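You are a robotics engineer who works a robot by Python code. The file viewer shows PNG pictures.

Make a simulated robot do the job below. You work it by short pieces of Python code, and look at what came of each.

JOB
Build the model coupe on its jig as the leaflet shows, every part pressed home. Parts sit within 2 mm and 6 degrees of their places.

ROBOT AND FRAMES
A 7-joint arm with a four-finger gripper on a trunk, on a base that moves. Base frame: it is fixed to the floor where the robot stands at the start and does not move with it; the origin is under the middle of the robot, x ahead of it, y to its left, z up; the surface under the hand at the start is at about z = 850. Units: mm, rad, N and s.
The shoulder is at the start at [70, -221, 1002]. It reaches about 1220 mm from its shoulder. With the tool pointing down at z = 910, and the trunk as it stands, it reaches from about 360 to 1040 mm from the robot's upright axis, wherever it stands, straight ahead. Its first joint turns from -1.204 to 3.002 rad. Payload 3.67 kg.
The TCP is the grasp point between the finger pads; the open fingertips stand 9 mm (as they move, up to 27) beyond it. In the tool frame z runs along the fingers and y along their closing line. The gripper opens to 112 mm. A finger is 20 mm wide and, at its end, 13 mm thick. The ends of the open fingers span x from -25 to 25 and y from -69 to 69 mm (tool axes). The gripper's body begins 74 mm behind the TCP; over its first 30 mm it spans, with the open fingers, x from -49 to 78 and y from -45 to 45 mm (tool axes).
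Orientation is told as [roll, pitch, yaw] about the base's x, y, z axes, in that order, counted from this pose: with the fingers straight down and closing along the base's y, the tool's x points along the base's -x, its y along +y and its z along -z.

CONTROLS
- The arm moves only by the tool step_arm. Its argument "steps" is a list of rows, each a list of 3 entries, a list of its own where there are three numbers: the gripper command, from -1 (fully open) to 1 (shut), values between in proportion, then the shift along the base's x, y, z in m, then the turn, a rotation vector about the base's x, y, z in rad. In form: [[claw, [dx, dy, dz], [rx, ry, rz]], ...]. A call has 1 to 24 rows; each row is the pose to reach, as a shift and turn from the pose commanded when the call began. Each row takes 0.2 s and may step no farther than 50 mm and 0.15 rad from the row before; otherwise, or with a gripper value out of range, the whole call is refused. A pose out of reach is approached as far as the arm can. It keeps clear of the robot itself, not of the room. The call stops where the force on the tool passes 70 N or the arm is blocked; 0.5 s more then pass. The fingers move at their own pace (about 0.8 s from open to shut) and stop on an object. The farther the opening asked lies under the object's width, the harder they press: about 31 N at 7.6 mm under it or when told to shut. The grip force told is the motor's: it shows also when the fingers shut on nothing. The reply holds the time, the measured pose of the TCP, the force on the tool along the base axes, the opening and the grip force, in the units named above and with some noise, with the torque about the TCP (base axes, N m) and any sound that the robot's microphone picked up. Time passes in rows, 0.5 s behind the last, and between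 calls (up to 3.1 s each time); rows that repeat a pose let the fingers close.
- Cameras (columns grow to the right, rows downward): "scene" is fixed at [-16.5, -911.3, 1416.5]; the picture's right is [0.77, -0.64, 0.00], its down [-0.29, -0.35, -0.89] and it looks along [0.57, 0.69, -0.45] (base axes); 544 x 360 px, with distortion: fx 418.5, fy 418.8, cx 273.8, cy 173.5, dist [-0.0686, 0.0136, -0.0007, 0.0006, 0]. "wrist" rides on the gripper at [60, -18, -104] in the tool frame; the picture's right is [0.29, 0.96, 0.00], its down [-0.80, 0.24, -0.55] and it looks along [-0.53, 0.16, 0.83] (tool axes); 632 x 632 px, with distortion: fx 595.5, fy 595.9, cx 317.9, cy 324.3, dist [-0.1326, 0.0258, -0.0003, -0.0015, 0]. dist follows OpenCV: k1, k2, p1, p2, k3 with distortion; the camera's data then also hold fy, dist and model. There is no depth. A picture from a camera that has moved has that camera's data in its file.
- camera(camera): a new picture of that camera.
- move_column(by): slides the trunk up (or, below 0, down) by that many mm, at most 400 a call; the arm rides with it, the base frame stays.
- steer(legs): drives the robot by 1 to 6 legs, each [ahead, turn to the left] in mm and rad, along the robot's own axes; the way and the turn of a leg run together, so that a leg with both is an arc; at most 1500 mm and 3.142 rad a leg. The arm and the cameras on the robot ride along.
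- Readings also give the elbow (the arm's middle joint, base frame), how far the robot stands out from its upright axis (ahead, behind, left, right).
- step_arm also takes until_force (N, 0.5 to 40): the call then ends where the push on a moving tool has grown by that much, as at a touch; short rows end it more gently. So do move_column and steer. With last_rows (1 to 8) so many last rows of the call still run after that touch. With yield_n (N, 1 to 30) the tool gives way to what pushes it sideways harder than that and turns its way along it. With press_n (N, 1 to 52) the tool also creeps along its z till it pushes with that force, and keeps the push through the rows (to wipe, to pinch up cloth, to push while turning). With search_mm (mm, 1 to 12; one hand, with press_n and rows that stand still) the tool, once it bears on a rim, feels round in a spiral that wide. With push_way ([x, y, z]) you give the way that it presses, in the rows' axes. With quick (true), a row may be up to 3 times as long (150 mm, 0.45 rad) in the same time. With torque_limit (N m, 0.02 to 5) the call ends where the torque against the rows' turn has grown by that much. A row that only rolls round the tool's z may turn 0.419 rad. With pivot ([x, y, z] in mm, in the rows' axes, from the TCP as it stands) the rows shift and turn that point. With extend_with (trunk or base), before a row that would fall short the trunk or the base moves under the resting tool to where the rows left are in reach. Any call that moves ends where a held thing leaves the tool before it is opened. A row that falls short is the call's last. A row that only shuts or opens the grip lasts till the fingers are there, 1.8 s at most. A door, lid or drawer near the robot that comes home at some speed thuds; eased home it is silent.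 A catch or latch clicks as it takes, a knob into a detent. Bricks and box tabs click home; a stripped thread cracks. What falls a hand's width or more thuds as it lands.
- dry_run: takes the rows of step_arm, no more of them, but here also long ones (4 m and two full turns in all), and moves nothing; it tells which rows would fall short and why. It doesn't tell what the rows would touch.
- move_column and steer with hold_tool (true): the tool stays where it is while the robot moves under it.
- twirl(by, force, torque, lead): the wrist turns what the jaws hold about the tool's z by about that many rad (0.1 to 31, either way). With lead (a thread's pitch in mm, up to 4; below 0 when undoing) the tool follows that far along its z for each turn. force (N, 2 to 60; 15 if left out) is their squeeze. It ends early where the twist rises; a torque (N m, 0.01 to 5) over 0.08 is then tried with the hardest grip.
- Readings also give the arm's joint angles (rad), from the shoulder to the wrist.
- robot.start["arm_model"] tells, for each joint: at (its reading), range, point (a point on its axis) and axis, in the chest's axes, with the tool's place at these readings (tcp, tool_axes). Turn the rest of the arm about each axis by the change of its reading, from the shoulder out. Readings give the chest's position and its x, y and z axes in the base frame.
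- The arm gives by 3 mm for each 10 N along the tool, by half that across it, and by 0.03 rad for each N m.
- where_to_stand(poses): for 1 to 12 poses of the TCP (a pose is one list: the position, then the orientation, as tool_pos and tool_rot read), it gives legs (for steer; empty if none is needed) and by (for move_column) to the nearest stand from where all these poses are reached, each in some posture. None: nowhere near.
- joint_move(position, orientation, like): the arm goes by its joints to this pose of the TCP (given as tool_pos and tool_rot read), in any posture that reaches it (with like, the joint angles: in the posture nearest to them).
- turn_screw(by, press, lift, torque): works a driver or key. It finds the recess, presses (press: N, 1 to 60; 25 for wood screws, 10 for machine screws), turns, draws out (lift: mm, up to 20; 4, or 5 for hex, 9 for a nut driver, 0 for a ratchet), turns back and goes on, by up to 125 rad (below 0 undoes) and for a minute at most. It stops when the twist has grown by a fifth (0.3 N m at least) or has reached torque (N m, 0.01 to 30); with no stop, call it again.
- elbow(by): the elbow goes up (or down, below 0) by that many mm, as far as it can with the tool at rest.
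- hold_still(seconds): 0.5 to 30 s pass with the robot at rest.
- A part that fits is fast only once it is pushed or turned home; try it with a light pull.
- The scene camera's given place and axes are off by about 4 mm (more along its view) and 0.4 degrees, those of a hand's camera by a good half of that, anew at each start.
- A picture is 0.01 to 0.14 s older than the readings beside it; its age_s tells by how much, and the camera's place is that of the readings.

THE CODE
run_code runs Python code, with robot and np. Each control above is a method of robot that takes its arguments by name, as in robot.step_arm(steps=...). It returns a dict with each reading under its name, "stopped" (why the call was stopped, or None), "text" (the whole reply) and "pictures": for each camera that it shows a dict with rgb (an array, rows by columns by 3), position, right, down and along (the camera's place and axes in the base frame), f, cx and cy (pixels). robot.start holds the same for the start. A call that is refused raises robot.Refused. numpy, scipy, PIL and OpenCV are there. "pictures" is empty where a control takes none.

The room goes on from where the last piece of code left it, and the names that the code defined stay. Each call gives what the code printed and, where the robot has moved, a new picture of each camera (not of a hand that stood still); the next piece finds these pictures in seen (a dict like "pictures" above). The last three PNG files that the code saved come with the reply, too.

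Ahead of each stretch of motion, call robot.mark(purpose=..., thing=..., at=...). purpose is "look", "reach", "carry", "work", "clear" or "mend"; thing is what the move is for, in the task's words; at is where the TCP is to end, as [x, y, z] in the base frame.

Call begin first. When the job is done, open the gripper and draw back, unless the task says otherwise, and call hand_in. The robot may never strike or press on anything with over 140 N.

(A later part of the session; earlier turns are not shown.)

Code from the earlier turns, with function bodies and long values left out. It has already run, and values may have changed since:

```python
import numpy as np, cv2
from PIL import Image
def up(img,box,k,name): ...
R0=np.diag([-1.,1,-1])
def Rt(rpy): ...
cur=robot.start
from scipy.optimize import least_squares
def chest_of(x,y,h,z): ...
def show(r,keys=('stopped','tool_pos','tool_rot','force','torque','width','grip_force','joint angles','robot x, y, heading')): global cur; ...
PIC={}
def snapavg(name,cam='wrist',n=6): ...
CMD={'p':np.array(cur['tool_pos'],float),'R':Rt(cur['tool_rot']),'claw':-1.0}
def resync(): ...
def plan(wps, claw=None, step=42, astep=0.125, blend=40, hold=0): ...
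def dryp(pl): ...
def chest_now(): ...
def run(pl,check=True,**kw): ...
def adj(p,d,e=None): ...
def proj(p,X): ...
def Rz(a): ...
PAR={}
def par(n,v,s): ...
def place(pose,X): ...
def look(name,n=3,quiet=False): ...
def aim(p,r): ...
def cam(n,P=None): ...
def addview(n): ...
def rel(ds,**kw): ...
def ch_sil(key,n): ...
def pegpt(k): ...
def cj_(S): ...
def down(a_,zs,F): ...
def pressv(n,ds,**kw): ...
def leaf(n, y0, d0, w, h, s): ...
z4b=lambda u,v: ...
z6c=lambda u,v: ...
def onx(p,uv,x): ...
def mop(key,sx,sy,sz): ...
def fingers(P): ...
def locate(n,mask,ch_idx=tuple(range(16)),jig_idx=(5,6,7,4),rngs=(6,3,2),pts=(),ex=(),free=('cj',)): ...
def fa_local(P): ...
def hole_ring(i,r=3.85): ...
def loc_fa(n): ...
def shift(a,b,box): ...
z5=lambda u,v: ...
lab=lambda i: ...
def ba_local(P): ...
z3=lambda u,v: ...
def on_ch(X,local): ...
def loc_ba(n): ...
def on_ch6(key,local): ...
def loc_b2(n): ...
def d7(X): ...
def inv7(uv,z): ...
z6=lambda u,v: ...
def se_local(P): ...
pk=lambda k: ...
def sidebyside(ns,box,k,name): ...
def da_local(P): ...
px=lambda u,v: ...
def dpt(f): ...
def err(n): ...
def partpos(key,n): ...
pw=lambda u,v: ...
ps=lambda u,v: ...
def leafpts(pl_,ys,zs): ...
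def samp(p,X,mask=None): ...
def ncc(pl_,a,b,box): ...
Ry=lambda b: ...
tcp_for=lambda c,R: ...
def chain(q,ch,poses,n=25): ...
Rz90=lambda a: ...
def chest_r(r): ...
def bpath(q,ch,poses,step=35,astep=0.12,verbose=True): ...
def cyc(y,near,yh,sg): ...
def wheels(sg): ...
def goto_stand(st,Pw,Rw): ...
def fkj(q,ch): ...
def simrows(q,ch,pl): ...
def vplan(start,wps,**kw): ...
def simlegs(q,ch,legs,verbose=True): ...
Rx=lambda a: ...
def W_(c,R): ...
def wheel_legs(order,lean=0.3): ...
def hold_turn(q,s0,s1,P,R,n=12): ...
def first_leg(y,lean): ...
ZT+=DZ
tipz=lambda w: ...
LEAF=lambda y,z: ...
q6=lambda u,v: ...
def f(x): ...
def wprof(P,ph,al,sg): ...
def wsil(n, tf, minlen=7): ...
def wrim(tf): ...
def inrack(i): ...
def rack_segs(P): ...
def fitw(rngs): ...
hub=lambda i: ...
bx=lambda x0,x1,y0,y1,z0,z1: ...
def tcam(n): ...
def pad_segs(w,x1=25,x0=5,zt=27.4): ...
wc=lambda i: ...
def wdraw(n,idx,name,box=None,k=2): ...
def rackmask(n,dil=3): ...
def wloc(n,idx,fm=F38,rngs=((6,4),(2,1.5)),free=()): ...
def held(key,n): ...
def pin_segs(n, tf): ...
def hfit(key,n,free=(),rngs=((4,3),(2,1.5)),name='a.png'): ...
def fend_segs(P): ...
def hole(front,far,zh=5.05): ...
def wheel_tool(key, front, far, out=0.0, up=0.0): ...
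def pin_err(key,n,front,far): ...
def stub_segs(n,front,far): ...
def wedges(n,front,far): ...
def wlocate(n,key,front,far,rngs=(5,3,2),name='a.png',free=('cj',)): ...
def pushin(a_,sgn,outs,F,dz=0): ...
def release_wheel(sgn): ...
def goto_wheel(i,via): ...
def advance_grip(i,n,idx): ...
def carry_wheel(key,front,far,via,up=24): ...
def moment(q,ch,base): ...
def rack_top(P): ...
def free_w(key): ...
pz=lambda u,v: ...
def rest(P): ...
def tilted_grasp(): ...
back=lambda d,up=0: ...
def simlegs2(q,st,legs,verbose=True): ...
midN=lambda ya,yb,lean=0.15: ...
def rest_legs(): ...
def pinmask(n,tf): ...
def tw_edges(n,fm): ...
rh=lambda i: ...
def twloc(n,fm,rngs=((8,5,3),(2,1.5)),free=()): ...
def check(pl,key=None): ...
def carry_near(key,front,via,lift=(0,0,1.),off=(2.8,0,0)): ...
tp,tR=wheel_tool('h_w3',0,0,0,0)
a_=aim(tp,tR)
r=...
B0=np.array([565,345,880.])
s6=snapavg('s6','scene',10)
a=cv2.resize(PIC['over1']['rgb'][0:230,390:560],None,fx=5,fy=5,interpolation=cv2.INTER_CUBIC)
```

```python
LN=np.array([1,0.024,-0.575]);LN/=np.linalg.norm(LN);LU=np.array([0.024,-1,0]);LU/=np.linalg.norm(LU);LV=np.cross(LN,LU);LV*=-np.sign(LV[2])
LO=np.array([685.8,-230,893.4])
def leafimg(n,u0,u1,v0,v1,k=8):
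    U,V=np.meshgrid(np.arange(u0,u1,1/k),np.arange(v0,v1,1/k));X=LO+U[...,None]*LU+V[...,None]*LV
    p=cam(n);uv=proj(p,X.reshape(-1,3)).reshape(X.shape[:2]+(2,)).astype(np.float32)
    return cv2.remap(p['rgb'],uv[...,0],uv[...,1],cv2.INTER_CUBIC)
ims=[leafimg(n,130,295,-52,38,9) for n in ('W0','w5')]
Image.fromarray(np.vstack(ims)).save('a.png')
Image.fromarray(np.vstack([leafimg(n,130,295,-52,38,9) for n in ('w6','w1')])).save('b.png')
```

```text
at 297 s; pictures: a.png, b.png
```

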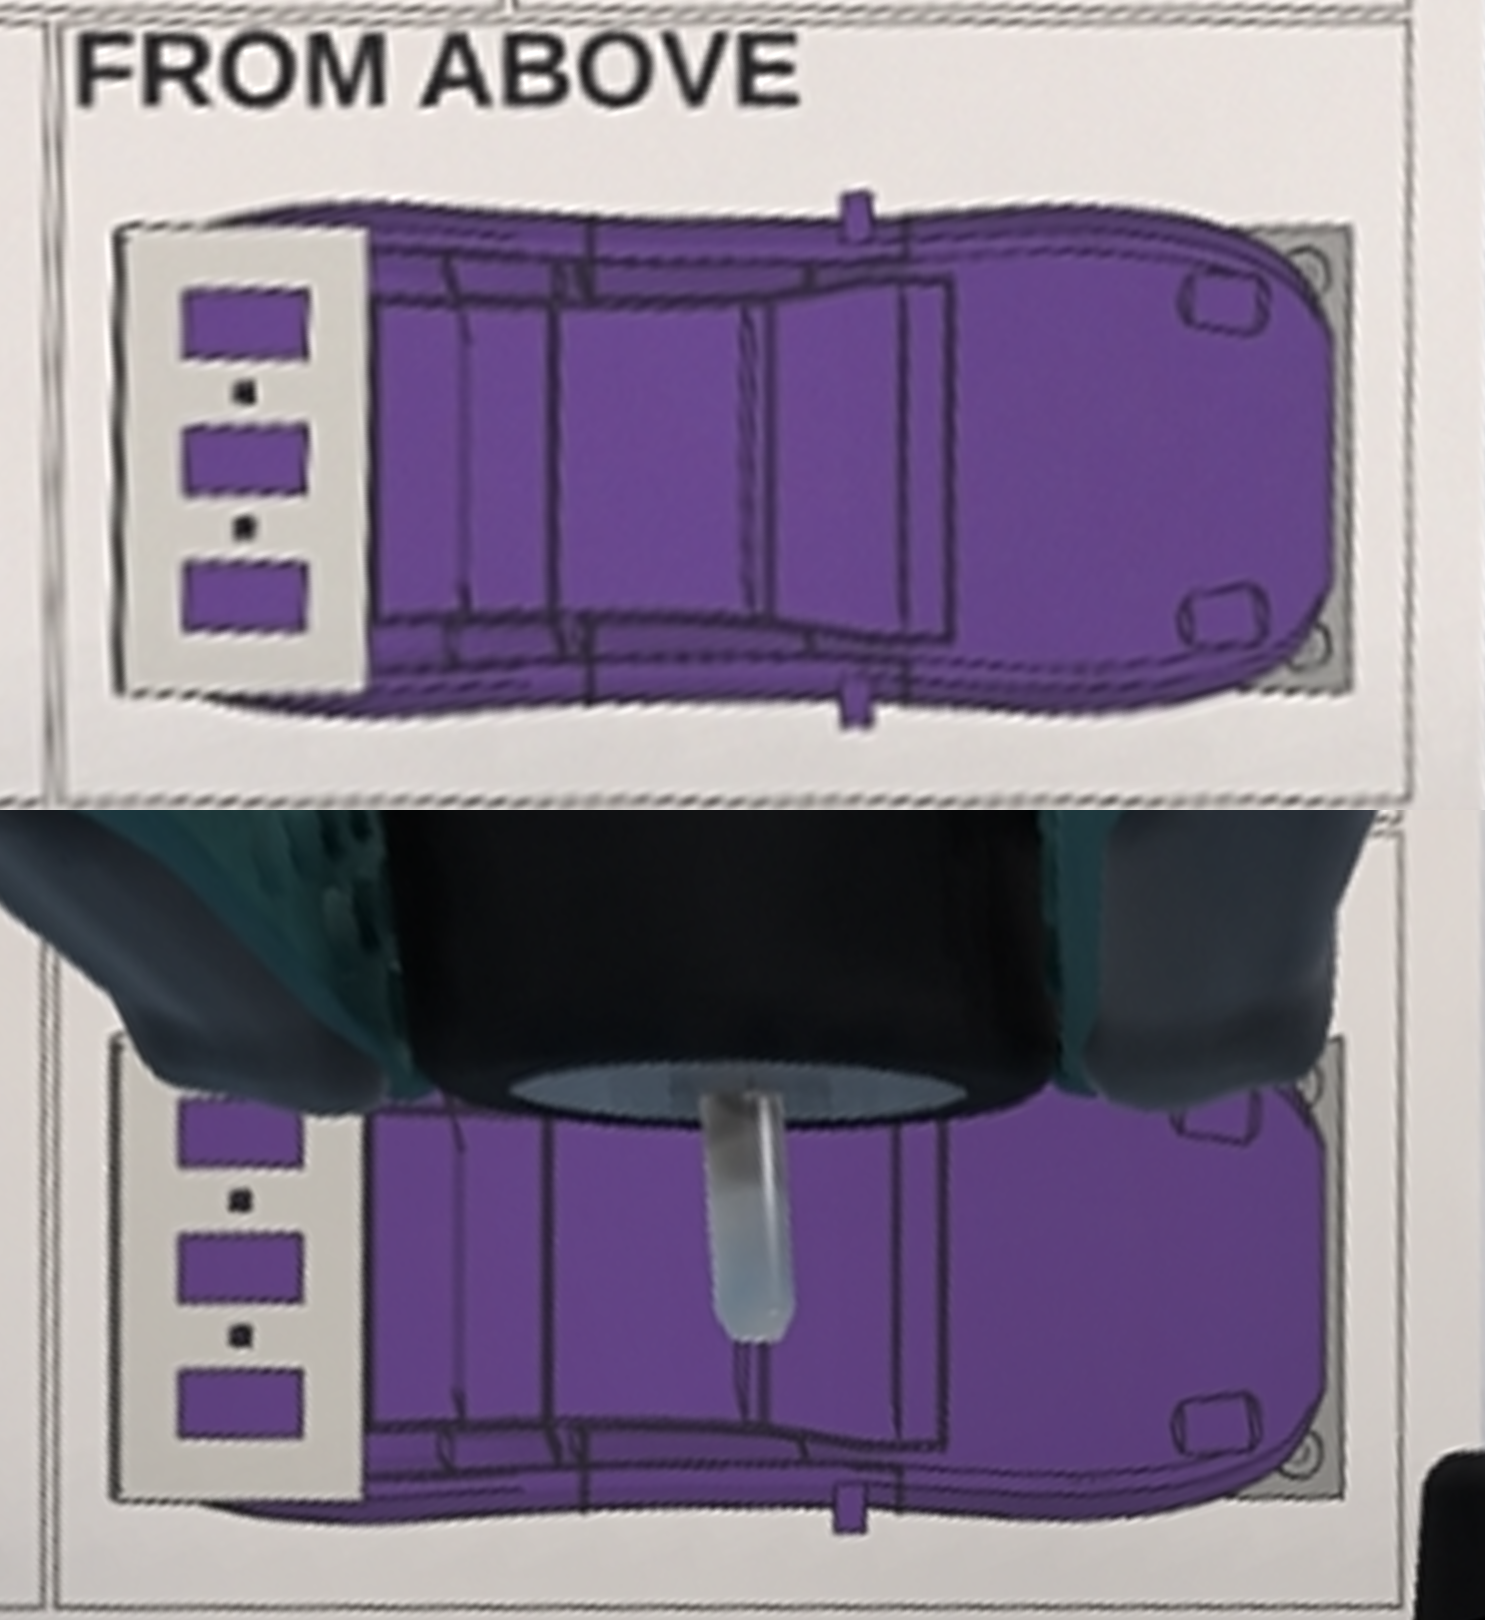

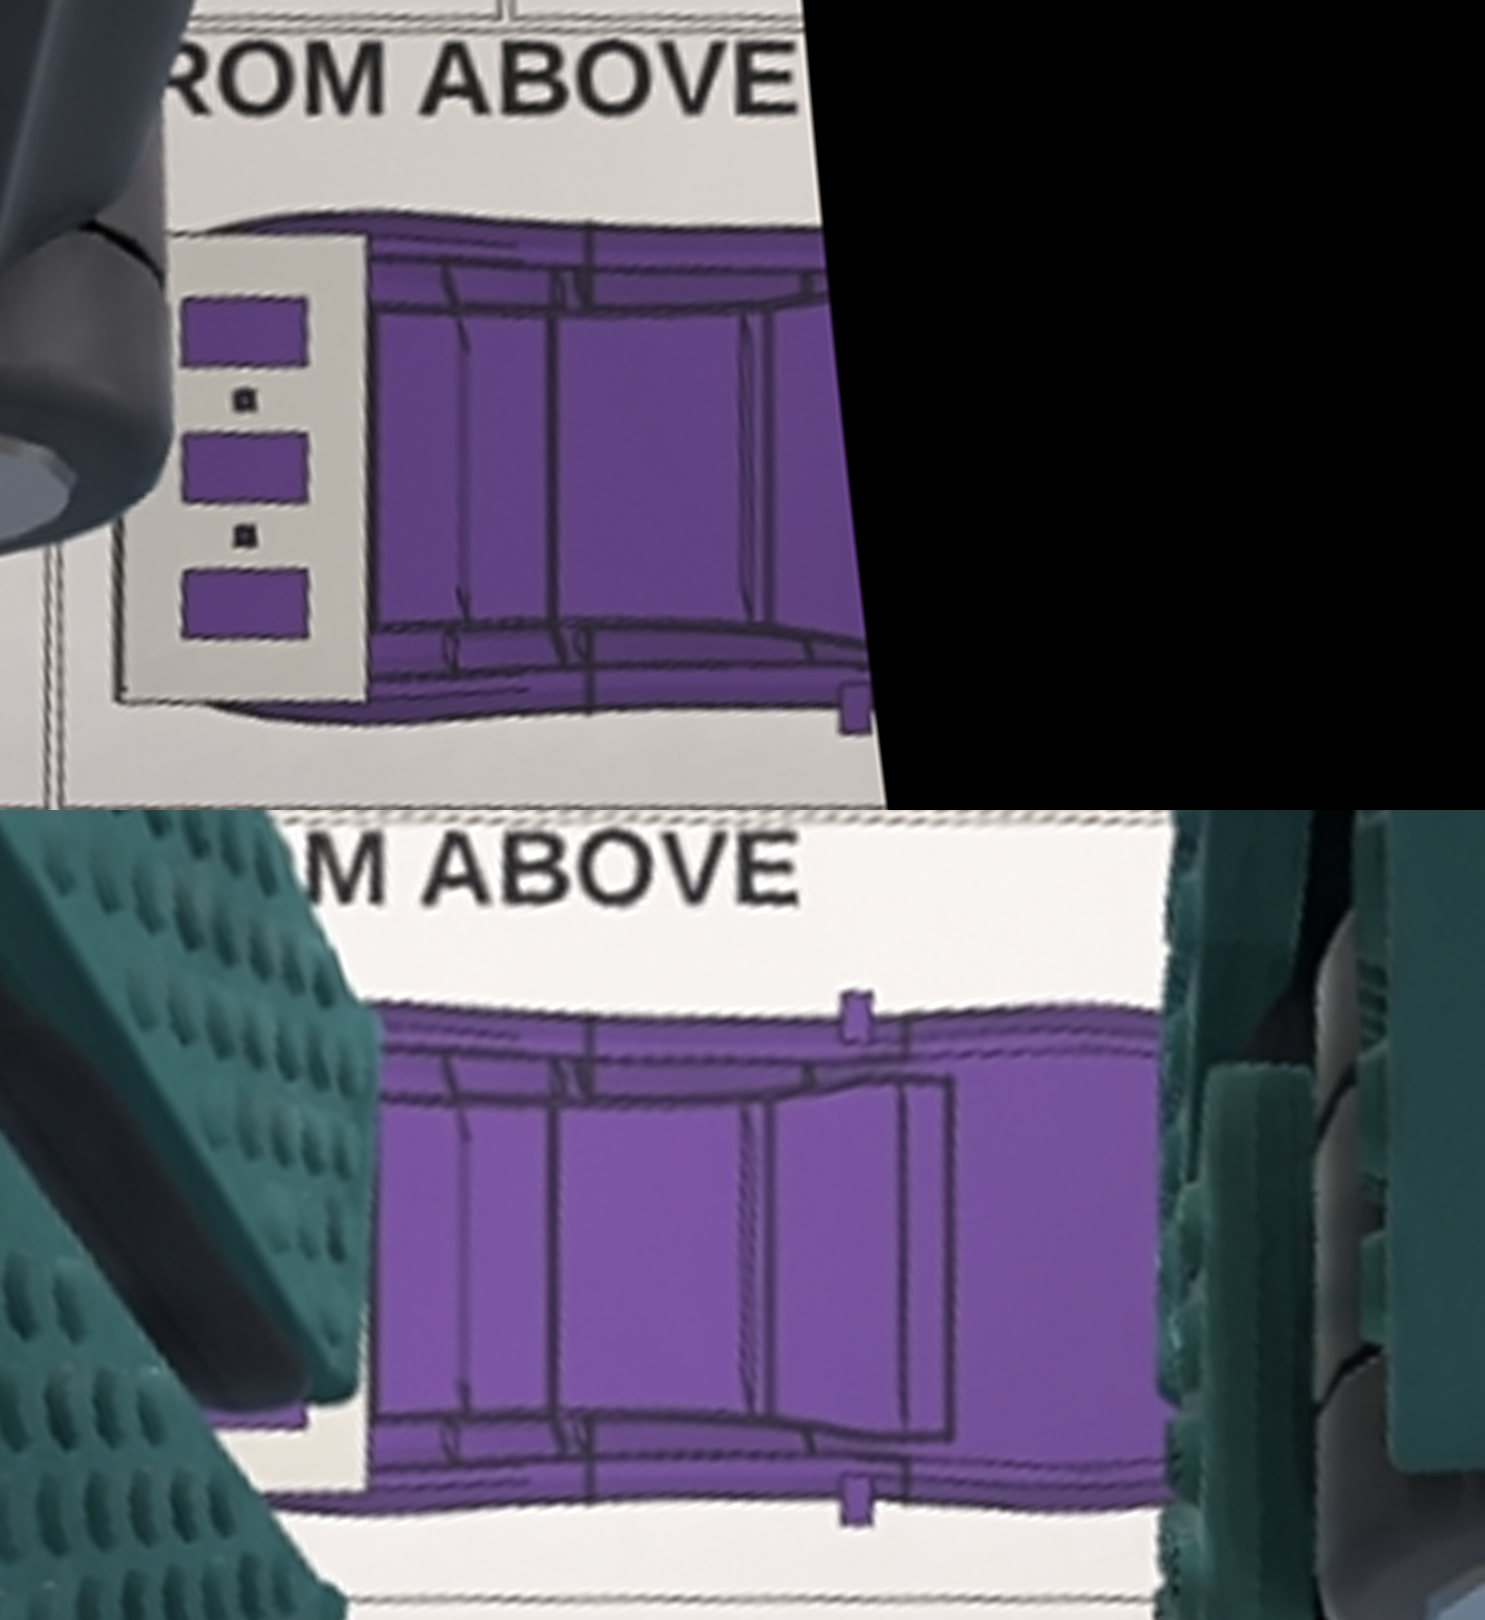

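```python
po=lambda u,v:np.array([(u+.5)/5-.5+390,(v+.5)/5-.5])
if 'e_over1' not in PAR: addview('over1')
if 'e_over2' not in PAR: addview('over2')
pO=cam('over1')
# body frame = chassis frame of the leaflet (X forward, Y left), z=0 at the bench
obsB=[([-95,13.1,'wp'],(484,131)),([-95,-13.1,'wp'],(346,156)),([24,52.4,'mi'],(676,664)),([24,-52.4,'mi'],(208,746)),([42.1,34.6,'ws'],(605,757)),([42.1,-34.6,'ws'],(292,812)),([-35.3,30.5,'ro'],(588,429)),([-35.3,-30.5,'ro'],(298,480)),([95.3,30.6,'hl'],(588,970)),([95.3,-30.6,'hl'],(324,1020))]
Z0=dict(wp=55,mi=38,ws=38,ro=57,hl=28)
def f(x):
    r=[];Z=dict(zip(Z0,x[3:]))
    for (X,Y,k),uv in obsB: r.append(proj(pO,[place([x[0],x[1],ZT,x[2]],[X,Y,Z[k]])])[0]-po(*uv))
    return np.r_[np.concatenate(r)/0.6,(x[3:]-list(Z0.values()))/4]
r_=least_squares(f,[565,345,1.57]+list(Z0.values()));print(np.round(r_.x,3),np.round(r_.fun,1))
par('bo0',[r_.x[0],r_.x[1],ZT,r_.x[2]],[3,3,0.3,0.03])
Rb=Rz(PAR['bo0'][3])@R0;Pb=place(PAR['bo0'],[-8,0,0]);Rj=Rz(-np.pi/2)@R0
qc=np.array(cur['joint angles']);qup=simrows(qc,chest_now(),vplan((np.array(cur['tool_pos']),Rt(cur['tool_rot'])),[(np.array([505,-164,1020.]),Rt(cur['tool_rot']))]))[0][-1]
for h in (0.0,0.15,0.3):
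    st=(-1,330,h,1302);print(h,np.round(fkj(qup,chest_of(*st))[0]))
    legs=[('look',[(Pb+[0,0,120],Rb)]),('pick',[(Pb+[0,0,28],Rb)]),('place',[(Pb+[0,0,130],Rb),(np.array([560,60,1010.]),Rz(np.pi)@R0),(np.array([580,-225,1000.]),Rj),(np.array([580,-225,920.]),Rj)])]
    print(simlegs2(qup,st,legs)[1])
```

```text
[568.78 343.76   1.5   54.53  35.44  36.19  57.04  28.49] [-0.9  0.5  0.8  0.1  0.9 -0.3 -1.4  0.5 -0.6  0.3  0.4  0.2  1.5 -0.8 -1.  -0.2 -0.3  0.6  0.6 -0.7 -0.1 -0.6 -0.5  0.   0.1]
0.0 [ 681.  141. 1021.]
look   19 [2.44, -0.38, 0.26, 2.11, -2.74, 0.28, 1.71] marg 0.02 1 step 0.19 s6 0.26 err 0.0 elbow [ 406.  311. 1644.] mom [363. -71.]
pick   4 [2.24, -0.4, 0.22, 2.05, -2.73, 0.15, 1.69] marg 0.01 1 step 0.07 s6 0.15 err 0.0 elbow [ 465.  317. 1569.] mom [383. -69.]
place  32 [2.26, 0.35, -0.45, 1.93, -2.7, 0.32, -2.53] marg 0.01 1 step 0.17 s6 0.15 err 0.0 elbow [ 462.  -83. 1586.] mom [ 386. -405.]
{'marg': np.float64(0.006233789033752213), 'step': np.float64(0.1939387618062286), 'err': np.float64(0.012588134409919733), 's6': np.float64(0.14731115287325375), 'lat': np.float64(-405.13966841931756), 'fwd': np.float64(403.76436347413954)}
0.15 [ 702.  245. 1021.]
look   20 [2.42, -0.3, 0.14, 2.19, -2.54, 0.24, 1.52] marg 0.08 1 step 0.17 s6 0.24 err 0.0 elbow [ 426.  333. 1651.] mom [ 366. -115.]
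pick   4 [2.22, -0.26, 0.14, 2.12, -2.61, 0.08, 1.56] marg 0.1 1 step 0.07 s6 0.08 err 0.0 elbow [ 497.  323. 1575.] mom [ 390. -123.]
place  32 [2.34, 0.5, -0.59, 1.98, -2.71, 0.29, -2.59] marg 0.13 1 step 0.17 s6 0.08 err 0.0 elbow [ 478.  -91. 1592.] mom [ 337. -459.]
{'marg': np.float64(0.08032071500532706), 'step': np.float64(0.16675125342796615), 'err': np.float64(0.008945776306344015), 's6': np.float64(0.08041556034455248), 'lat': np.float64(-459.49927676425176), 'fwd': np.float64(403.7643634741397)}
0.3 [ 706.  351. 1021.]
look   21 [2.41, -0.26, -0.01, 2.27, -2.14, 0.24, 1.12] marg 0.11 1 step 0.14 s6 0.24 err 0.0 elbow [ 436.  376. 1653.] mom [ 363. -153.]
pick   4 [2.21, -0.1, 0.07, 2.2, -2.13, 0.0, 1.05] marg 0.14 1 step 0.08 s6 0.0 err 0.0 elbow [ 533.  322. 1579.] mom [ 390. -181.]
place  32 [2.46, 0.64, -0.77, 2.01, -2.71, 0.26, -2.64] marg 0.13 3 step 0.17 s6 0.0 err 0.0 elbow [ 492.  -95. 1597.] mom [ 279. -505.]
{'marg': np.float64(0.11369086086736074), 'step': np.float64(0.16943323894624626), 'err': np.float64(0.005568622651484343), 's6': np.float64(0.004369948747282969), 'lat': np.float64(-505.14092091085655), 'fwd': np.float64(403.7643634741394)}
at 297 s; pictures: none, as the robot has not moved
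```

```python
import inspect
Image.fromarray(cv2.resize(PIC['over1']['rgb'],None,fx=2,fy=2,interpolation=cv2.INTER_CUBIC)).save('a.png')
p=snapavg('s7','scene',4)
Image.fromarray(cv2.resize(p['rgb'],None,fx=2.5,fy=2.5,interpolation=cv2.INTER_CUBIC)).save('b.png')
print(LO,LU,LV)
Image.fromarray(cv2.resize(PIC['cj1']['rgb'],None,fx=2,fy=2,interpolation=cv2.INTER_CUBIC)).save('c.png')
```

```text
pos spread [0. 0. 0.]
[ 685.8 -230.   893.4] [ 0.02 -1.    0.  ] [-0.5  -0.01 -0.87]
at 297 s; pictures: a.png, b.png, c.png
```

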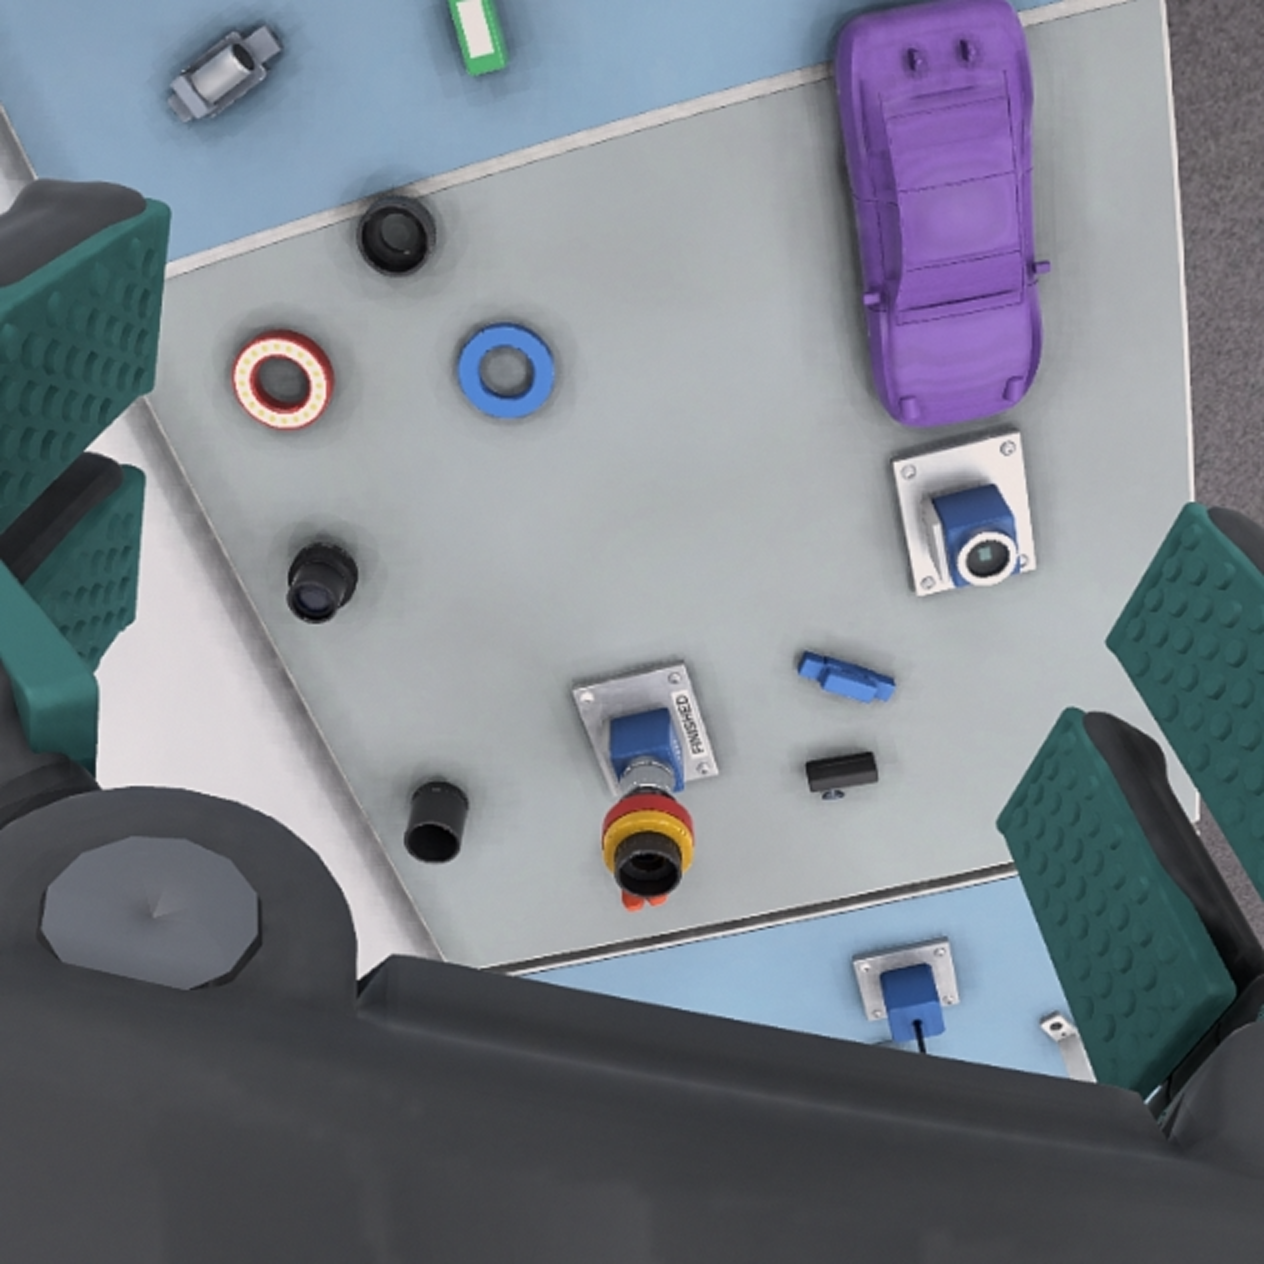

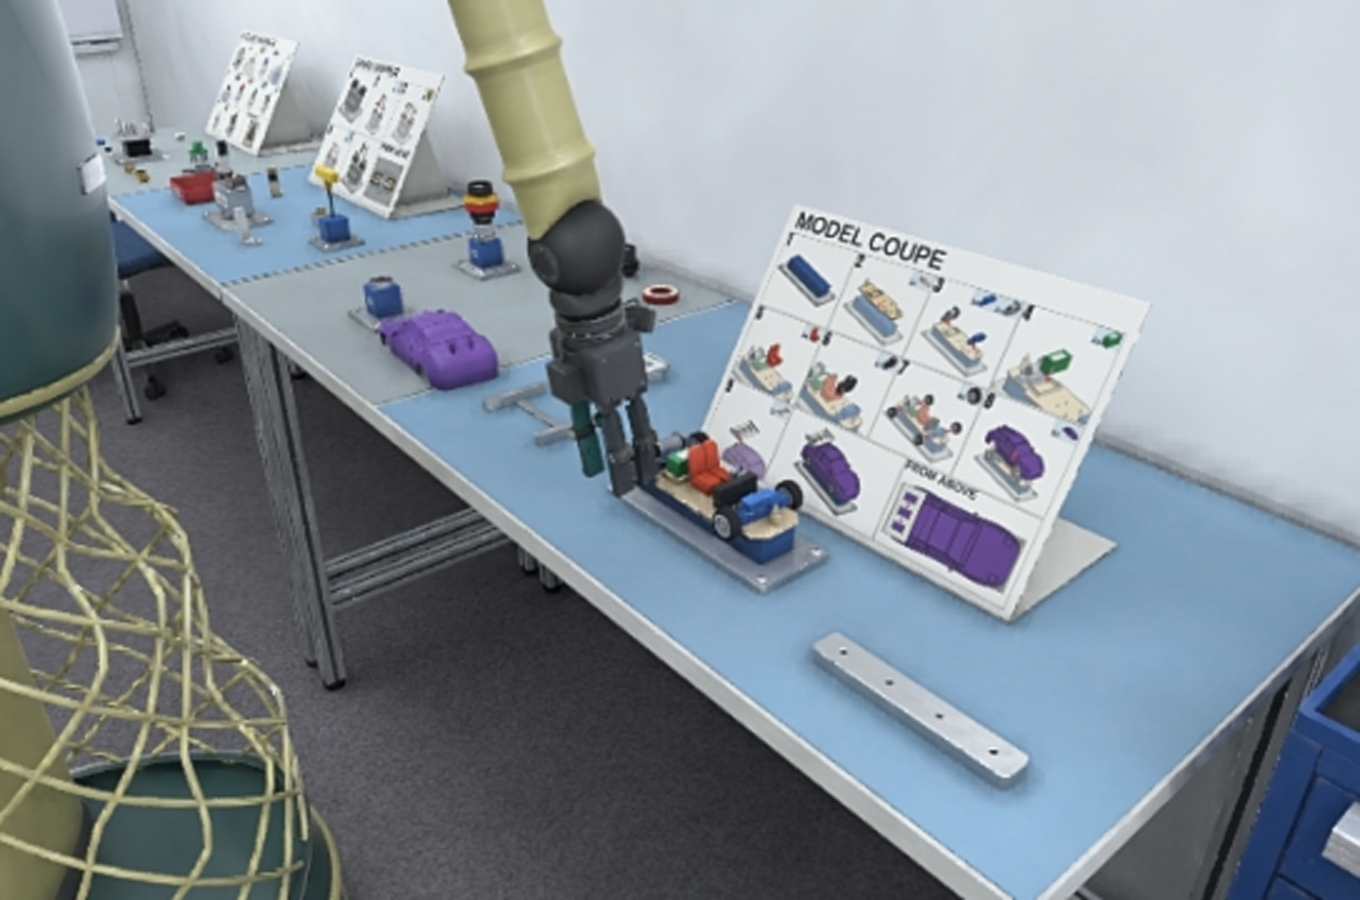

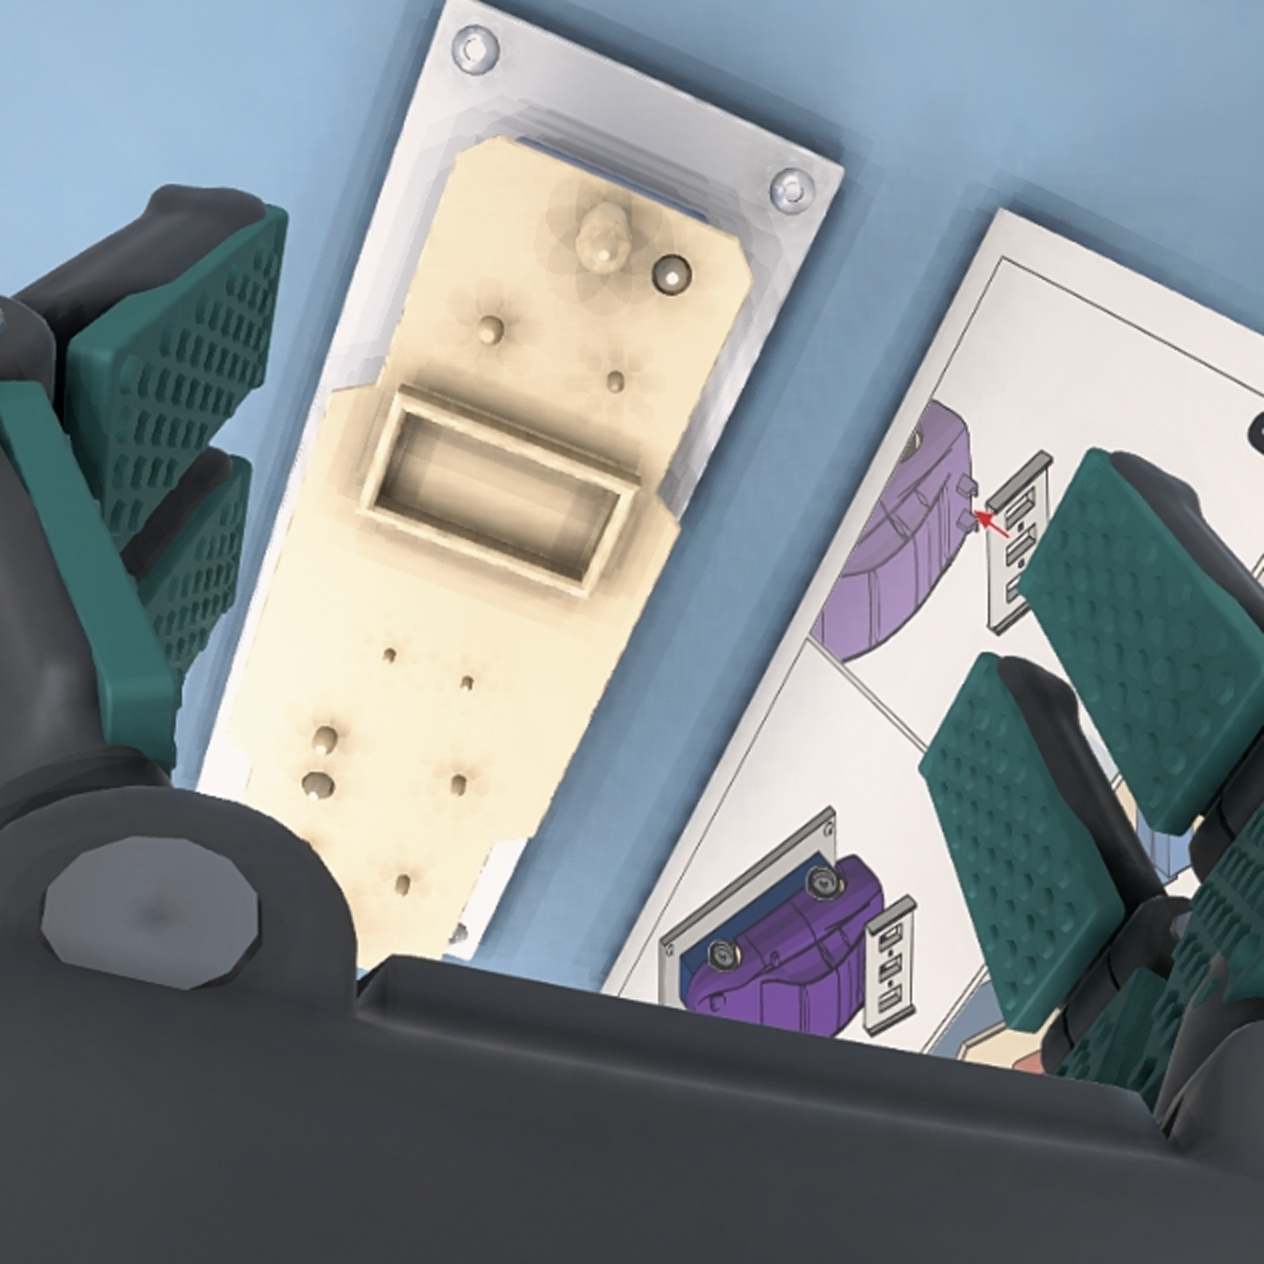

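```python
q0=np.array(cur['joint angles']);b=cur['robot x, y, heading'];chn=chest_now();print(b,chn[0],cur['elbow'])
P_,R_,_,_=fkj(q0,chn);print(P_)
plup=vplan((P_,R_),[(P_+[0,0,95],R_)]);Q,E=simrows(q0,chn,plup);qup=Q[-1];print(np.round(qup,2))
def chest_at(h,dz=0):
    c=np.array(b[:2])+Rz(h-b[2])[:2,:2]@(chn[0][:2]-np.array(b[:2]));return (c[0],c[1],h,chn[0][2]+dz)
bo=PAR['bo0'];pk=place(bo,[-8,0,0]);pk[2]=882
pc=np.array([580.3,-224.3,915])
def legsA(ypick,via,yplace):
    return [('look',[(pk+[0,-20,130],[0,0,ypick])]),('pick',[(pk,[0,0,ypick])]),('carry',[(pk+[0,0,110],[0,0,ypick]),((pk+pc)/2*[1,1,0]+[0,0,1000],[0,0,via]),(pc+[0,0,80],[0,0,yplace])]),('place',[(pc,[0,0,yplace])])]
for h in (-0.509,-0.2,0,0.15):
  for dz in (0,-100):
    for nm,L in (('rear',legsA(1.5,3.1,-np.pi/2)),('nose',legsA(1.5-np.pi,3.1,np.pi/2))):
        q,w=simlegs2(qup,chest_at(h,dz),L,verbose=False);print(h,dz,nm,np.round(q,2).tolist(),{k:round(float(v),2) for k,v in w.items()})
```

```text
[-4.9, 330.6, -0.509] [  -1.5  330.2 1301.3] [351.4, -55.9, 1593.9]
[ 512.92 -163.87  925.05]
[ 2.41 -0.22 -0.12  2.03 -2.2   0.38 -1.3 ]
-0.509 0 rear [2.13, -0.18, -0.14, 1.67, -2.7, 0.5, -2.39] {'marg': 0.0, 'step': 0.29, 'err': 165.14, 's6': 0.3, 'lat': -183.81, 'fwd': 477.11}
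-0.509 0 nose [2.12, -0.22, -0.18, 1.67, -2.58, 0.53, 0.66] {'marg': 0.0, 'step': 0.12, 'err': 165.19, 's6': 0.3, 'lat': -176.36, 'fwd': 476.53}
-0.509 -100 rear [2.28, -0.21, -0.16, 1.71, -2.69, 0.63, -2.4] {'marg': 0.0, 'step': 0.29, 'err': 133.17, 's6': 0.35, 'lat': -178.39, 'fwd': 461.55}
-0.509 -100 nose [2.27, -0.23, -0.18, 1.71, -2.64, 0.64, 0.7] {'marg': 0.0, 'step': 0.12, 'err': 133.21, 's6': 0.36, 'lat': -174.39, 'fwd': 461.4}
-0.2 0 rear [2.19, 0.14, -0.3, 1.84, -2.69, 0.38, -2.47] {'marg': 0.0, 'step': 0.23, 'err': 52.88, 's6': 0.23, 'lat': -323.02, 'fwd': 437.49}
-0.2 0 nose [2.1, -0.06, -0.48, 1.84, -2.18, 0.54, 0.27] {'marg': 0.0, 'step': 0.12, 'err': 52.93, 's6': 0.23, 'lat': -288.9, 'fwd': 446.22}
-0.2 -100 rear [2.34, 0.06, -0.37, 1.88, -2.69, 0.52, -2.48] {'marg': 0.0, 'step': 0.24, 'err': 36.29, 's6': 0.37, 'lat': -310.07, 'fwd': 422.49}
-0.2 -100 nose [2.25, -0.12, -0.54, 1.88, -2.28, 0.66, 0.35] {'marg': 0.0, 'step': 0.11, 'err': 36.33, 's6': 0.37, 'lat': -278.83, 'fwd': 431.92}
0 0 rear [2.26, 0.35, -0.44, 1.92, -2.7, 0.32, -2.54] {'marg': 0.01, 'step': 0.19, 'err': 0.01, 's6': 0.15, 'lat': -405.98, 'fwd': 406.62}
0 0 nose [2.1, 0.09, -0.64, 1.92, -2.0, 0.56, 0.07] {'marg': 0.01, 'step': 0.1, 'err': 0.0, 's6': 0.15, 'lat': -362.9, 'fwd': 410.45}
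0 -100 rear [2.4, 0.24, -0.54, 1.97, -2.69, 0.47, -2.54] {'marg': 0.02, 'step': 0.2, 'err': 0.02, 's6': 0.3, 'lat': -388.04, 'fwd': 406.62}
0 -100 nose [2.22, 0.0, -0.74, 1.97, -2.13, 0.68, 0.16] {'marg': 0.02, 'step': 0.09, 'err': 0.0, 's6': 0.3, 'lat': -347.61, 'fwd': 406.62}
0.15 0 rear [2.33, 0.5, -0.58, 1.97, -2.7, 0.29, -2.59] {'marg': 0.09, 'step': 0.17, 'err': 0.01, 's6': 0.09, 'lat': -460.82, 'fwd': 406.62}
0.15 0 nose [2.09, 0.21, -0.78, 1.97, -1.89, 0.6, -0.07] {'marg': 0.13, 'step': 0.1, 'err': 0.0, 's6': 0.09, 'lat': -414.37, 'fwd': 406.62}
0.15 -100 rear [2.47, 0.37, -0.7, 2.02, -2.69, 0.43, -2.6] {'marg': 0.1, 'step': 0.17, 'err': 0.01, 's6': 0.24, 'lat': -439.79, 'fwd': 406.62}
0.15 -100 nose [2.21, 0.12, -0.89, 2.01, -2.04, 0.71, 0.04] {'marg': 0.13, 'step': 0.09, 'err': 0.0, 's6': 0.24, 'lat': -397.75, 'fwd': 406.62}
at 297 s; pictures: none, as the robot has not moved
```

```python
q,w=simlegs2(qup,chest_at(0.17,0),[('look',[((573,395,1025),[0,0,1.5-np.pi])])]+legsA(1.5-np.pi,3.1,np.pi/2)[1:])
robot.mark(purpose='clear',thing='wheel',at=[514,-164,1020])
pl=plan([(CMD['p']+[0,0,95],CMD['R'])])
check(pl)
r=run(pl)
```

```text
look   9 [2.54, -0.33, 0.21, 2.15, -2.74, 0.36, -1.35] marg 0.07 1 step 0.1 s6 0.35 err 0.0 elbow [ 378.  350. 1684.] mom [355. -95.]
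pick   5 [2.22, -0.23, 0.14, 2.14, -2.71, 0.07, -1.49] marg 0.07 1 step 0.08 s6 0.07 err 0.0 elbow [ 500.  320. 1580.] mom [ 390. -133.]
carry  29 [2.19, 0.16, -0.89, 2.01, -2.0, 0.69, 0.01] marg 0.15 4 step 0.1 s6 0.07 err 0.0 elbow [ 545.   92. 1577.] mom [ 363. -408.]
place  2 [2.1, 0.25, -0.78, 1.97, -1.9, 0.58, -0.07] marg 0.5 3 step 0.06 s6 0.58 err 0.0 elbow [ 566.   50. 1532.] mom [ 368. -424.]
rows 4 q end [2.42, -0.21, -0.11, 2.04, -2.2, 0.36, -1.3] step [0.06, 0.04, 0.03, 0.02, 0.02, 0.07, 0.03] marg 0.19 s6 0.19 err 0.0 lat -190 fwd 432
   [509, -165, 943] low [489, -133, 912] cam [570, -146, 1060]
   [509, -165, 1021] low [489, -133, 990] cam [570, -146, 1137]
stopped: None; tool_pos: [513.6, -164.8, 1020.6]; tool_rot: [0.001, 0.163, 3.134]; force: [-0.1, -0.7, -0.3]; torque: [-0.02, 0.0, 0.0]; width: 38.2; grip_force: 0.0; joint angles: [2.412, -0.225, -0.119, 2.03, -2.19, 0.386, -1.307]; robot x, y, heading: [-4.9, 330.5, -0.509]
  >> joints allow a turn about the tool's z of: [0.175, -2.269] | stops so far: 1
  err vs cmd [ 5.02  0.02 -0.  ] [8.5 2.7 3.3] mrad
at 298 s; pictures: scene, wrist
```

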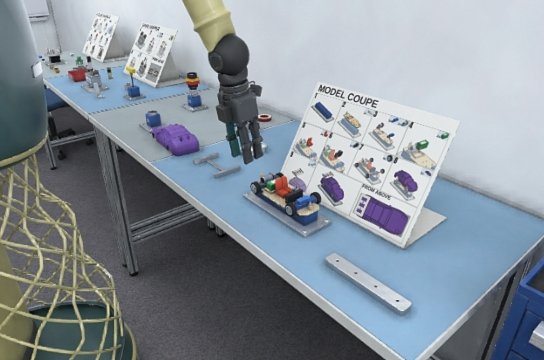

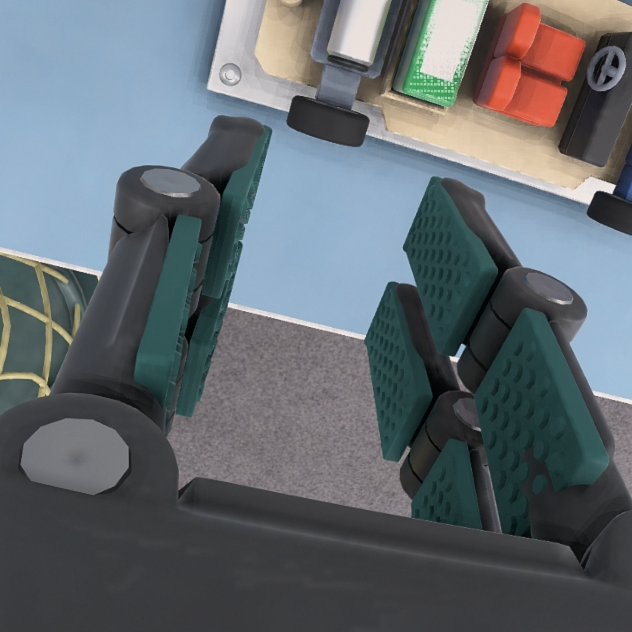

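```python
look('w45',3);snapavg('s8','scene',6)
robot.mark(purpose='reach',thing='body',at=[705,272,1020])
r=robot.steer(legs=[[0,0.68]]);show(r);resync();print(r['chest position'],r['chest axes'])
```

```text
w45 cam-implied tool [ 514.25 -163.68 1018.84] [0.0004, 0.1624, 3.1356] - cmd [ 5.67  1.14 -1.77] [9.1 3.2 4.9] - reading [ 0.65  1.12 -1.76]
pos spread [0. 0. 0.]
stopped: None; tool_pos: [709.5, 266.7, 1019.1]; tool_rot: [0.001, 0.162, -2.47]; force: [-0.4, 0.0, -0.2]; torque: [0.02, -0.01, 0.01]; width: 38.2; grip_force: 0.0; joint angles: [2.41, -0.229, -0.122, 2.028, -2.19, 0.389, -1.306]; robot x, y, heading: [-2.7, 334.7, 0.174]
  >> stops so far: 1
[-1.8, 329.2, 1301.8] [[0.9849, 0.1731, 0.0], [-0.1731, 0.9849, 0.0007], [0.0002, -0.0007, 1.0]]
at 300 s; pictures: scene, wrist
```

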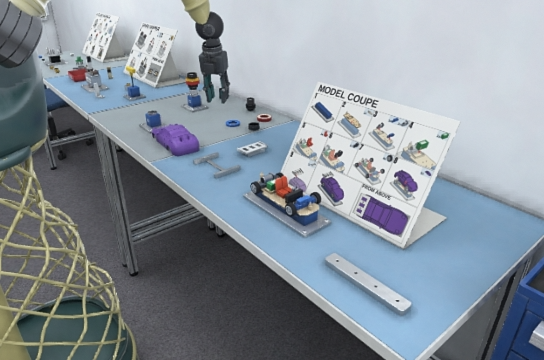

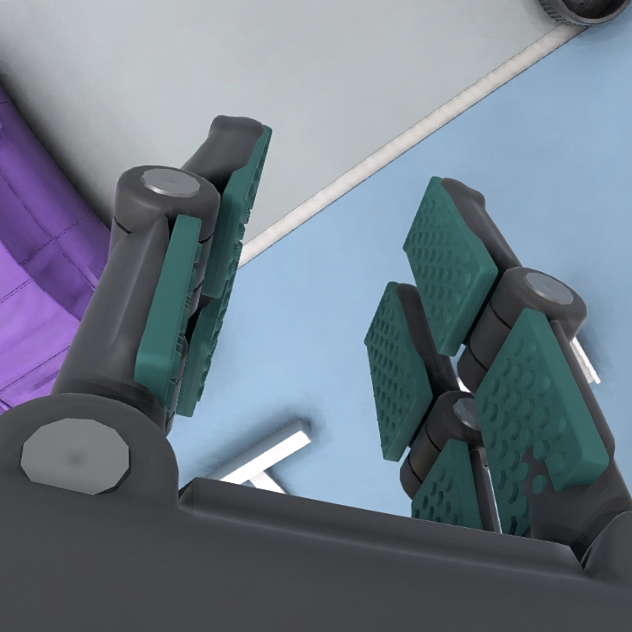

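```python
snapavg('s9','scene',10);look('bo_0',3)
robot.mark(purpose='reach',thing='body',at=[573,392,1020])
pl=plan([((573,392,1020),[0,0,1.5-np.pi])],claw=-1)
check(pl)
r=run(pl)
look('bo1',4)
Image.fromarray(cv2.resize(PIC['bo1']['rgb'],None,fx=2,fy=2,interpolation=cv2.INTER_CUBIC)).save('a.png')
```

```text
pos spread [0. 0. 0.]
bo_0 cam-implied tool [ 709.87  266.56 1019.13] [0.0014, 0.1605, -2.4698] - cmd [ 0.37 -0.14  0.03] [-1.2  0.9  0.2] - reading [ 0.37 -0.14  0.03]
rows 8 q end [2.53, -0.33, 0.21, 2.15, -2.74, 0.35, -1.35] step [0.02, 0.02, 0.06, 0.02, 0.11, 0.01, 0.05] marg 0.08 s6 0.34 err 0.0 lat -178 fwd 407
   [698, 277, 1019] low [662, 286, 989] cam [733, 333, 1135]
   [638, 333, 1020] low [599, 326, 990] cam [652, 406, 1130]
   [581, 385, 1020] low [546, 364, 993] cam [572, 465, 1126]
NOT RUN: would fall short: row 6, 7, 8 (row 6: the arm would meet the robot's body; short by 9.0 mm and 0.035 rad; another posture of the arm reaches the last pose; with extend_with the robot looks for a place from which the rows are in reach)
bo1 cam-implied tool [ 709.87  266.56 1019.13] [0.0014, 0.1605, -2.4698] - cmd [ 0.37 -0.14  0.03] [-1.2  0.9  0.2] - reading [ 0.37 -0.14  0.03]
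at 300 s; pictures: scene, wrist, a.png
```

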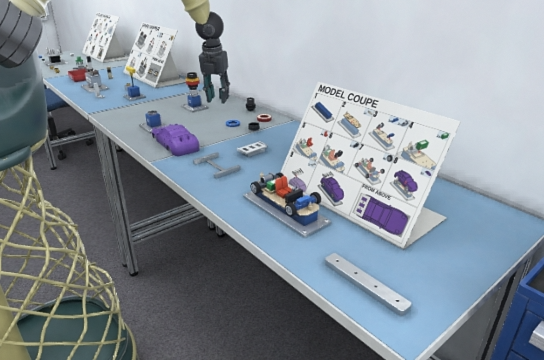

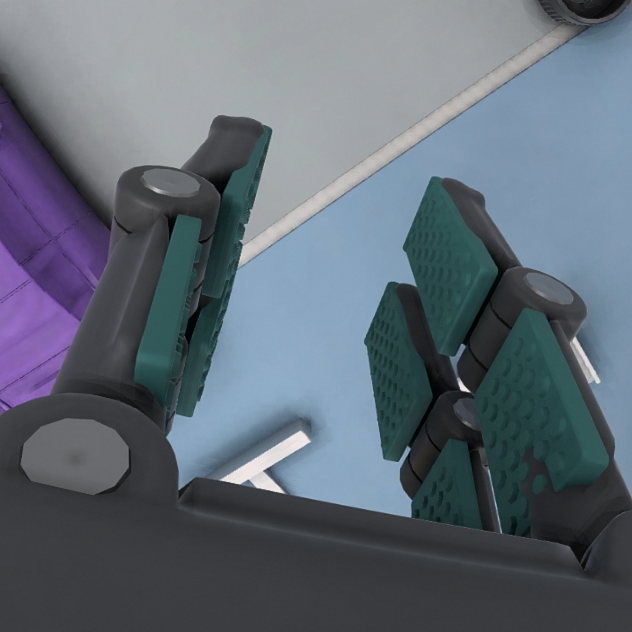

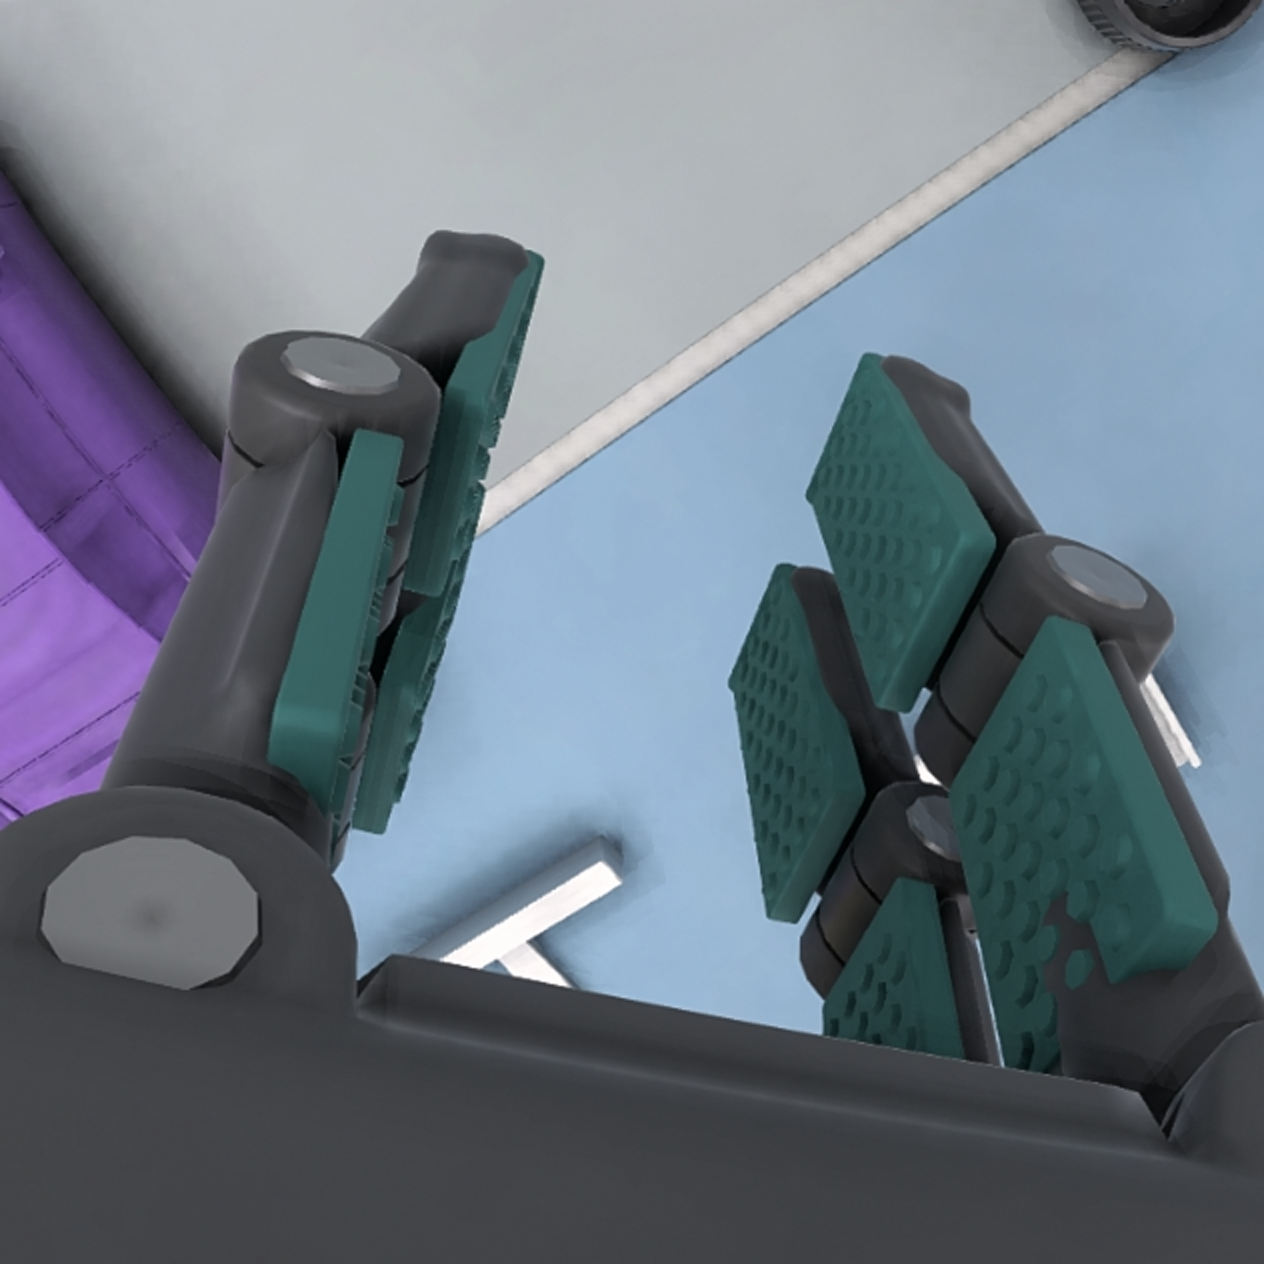

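```python
yp=1.5-np.pi
for p_ in [(573,392,1000),(573,392,980),(572,375,1000),(572,375,980),(570,360,1000),(570,360,980),(570,350,960),(569,340,940)]:
    pl=plan([(p_,[0,0,yp]),(pk,[0,0,yp])],claw=-1)
    print(p_,dryp(pl)[:330])
```

```text
(573, 392, 1000) would fall short: row 8 (row 8: the arm would meet the robot's body; short by 17.0 mm and 0.087 rad; another posture of the arm reaches the last pose; with extend_with the robot looks for a place from which the rows are in reach)
(573, 392, 980) would fall short: row 7 (row 7: the arm would meet the robot's body; short by 8.0 mm and 0.035 rad; another posture of the arm reaches the last pose; with extend_with the robot looks for a place from which the rows are in reach)
(572, 375, 1000) every row is in reach
(572, 375, 980) every row is in reach
(570, 360, 1000) every row is in reach
(570, 360, 980) every row is in reach
(570, 350, 960) every row is in reach
(569, 340, 940) every row is in reach
at 300 s; pictures: scene, wrist
```

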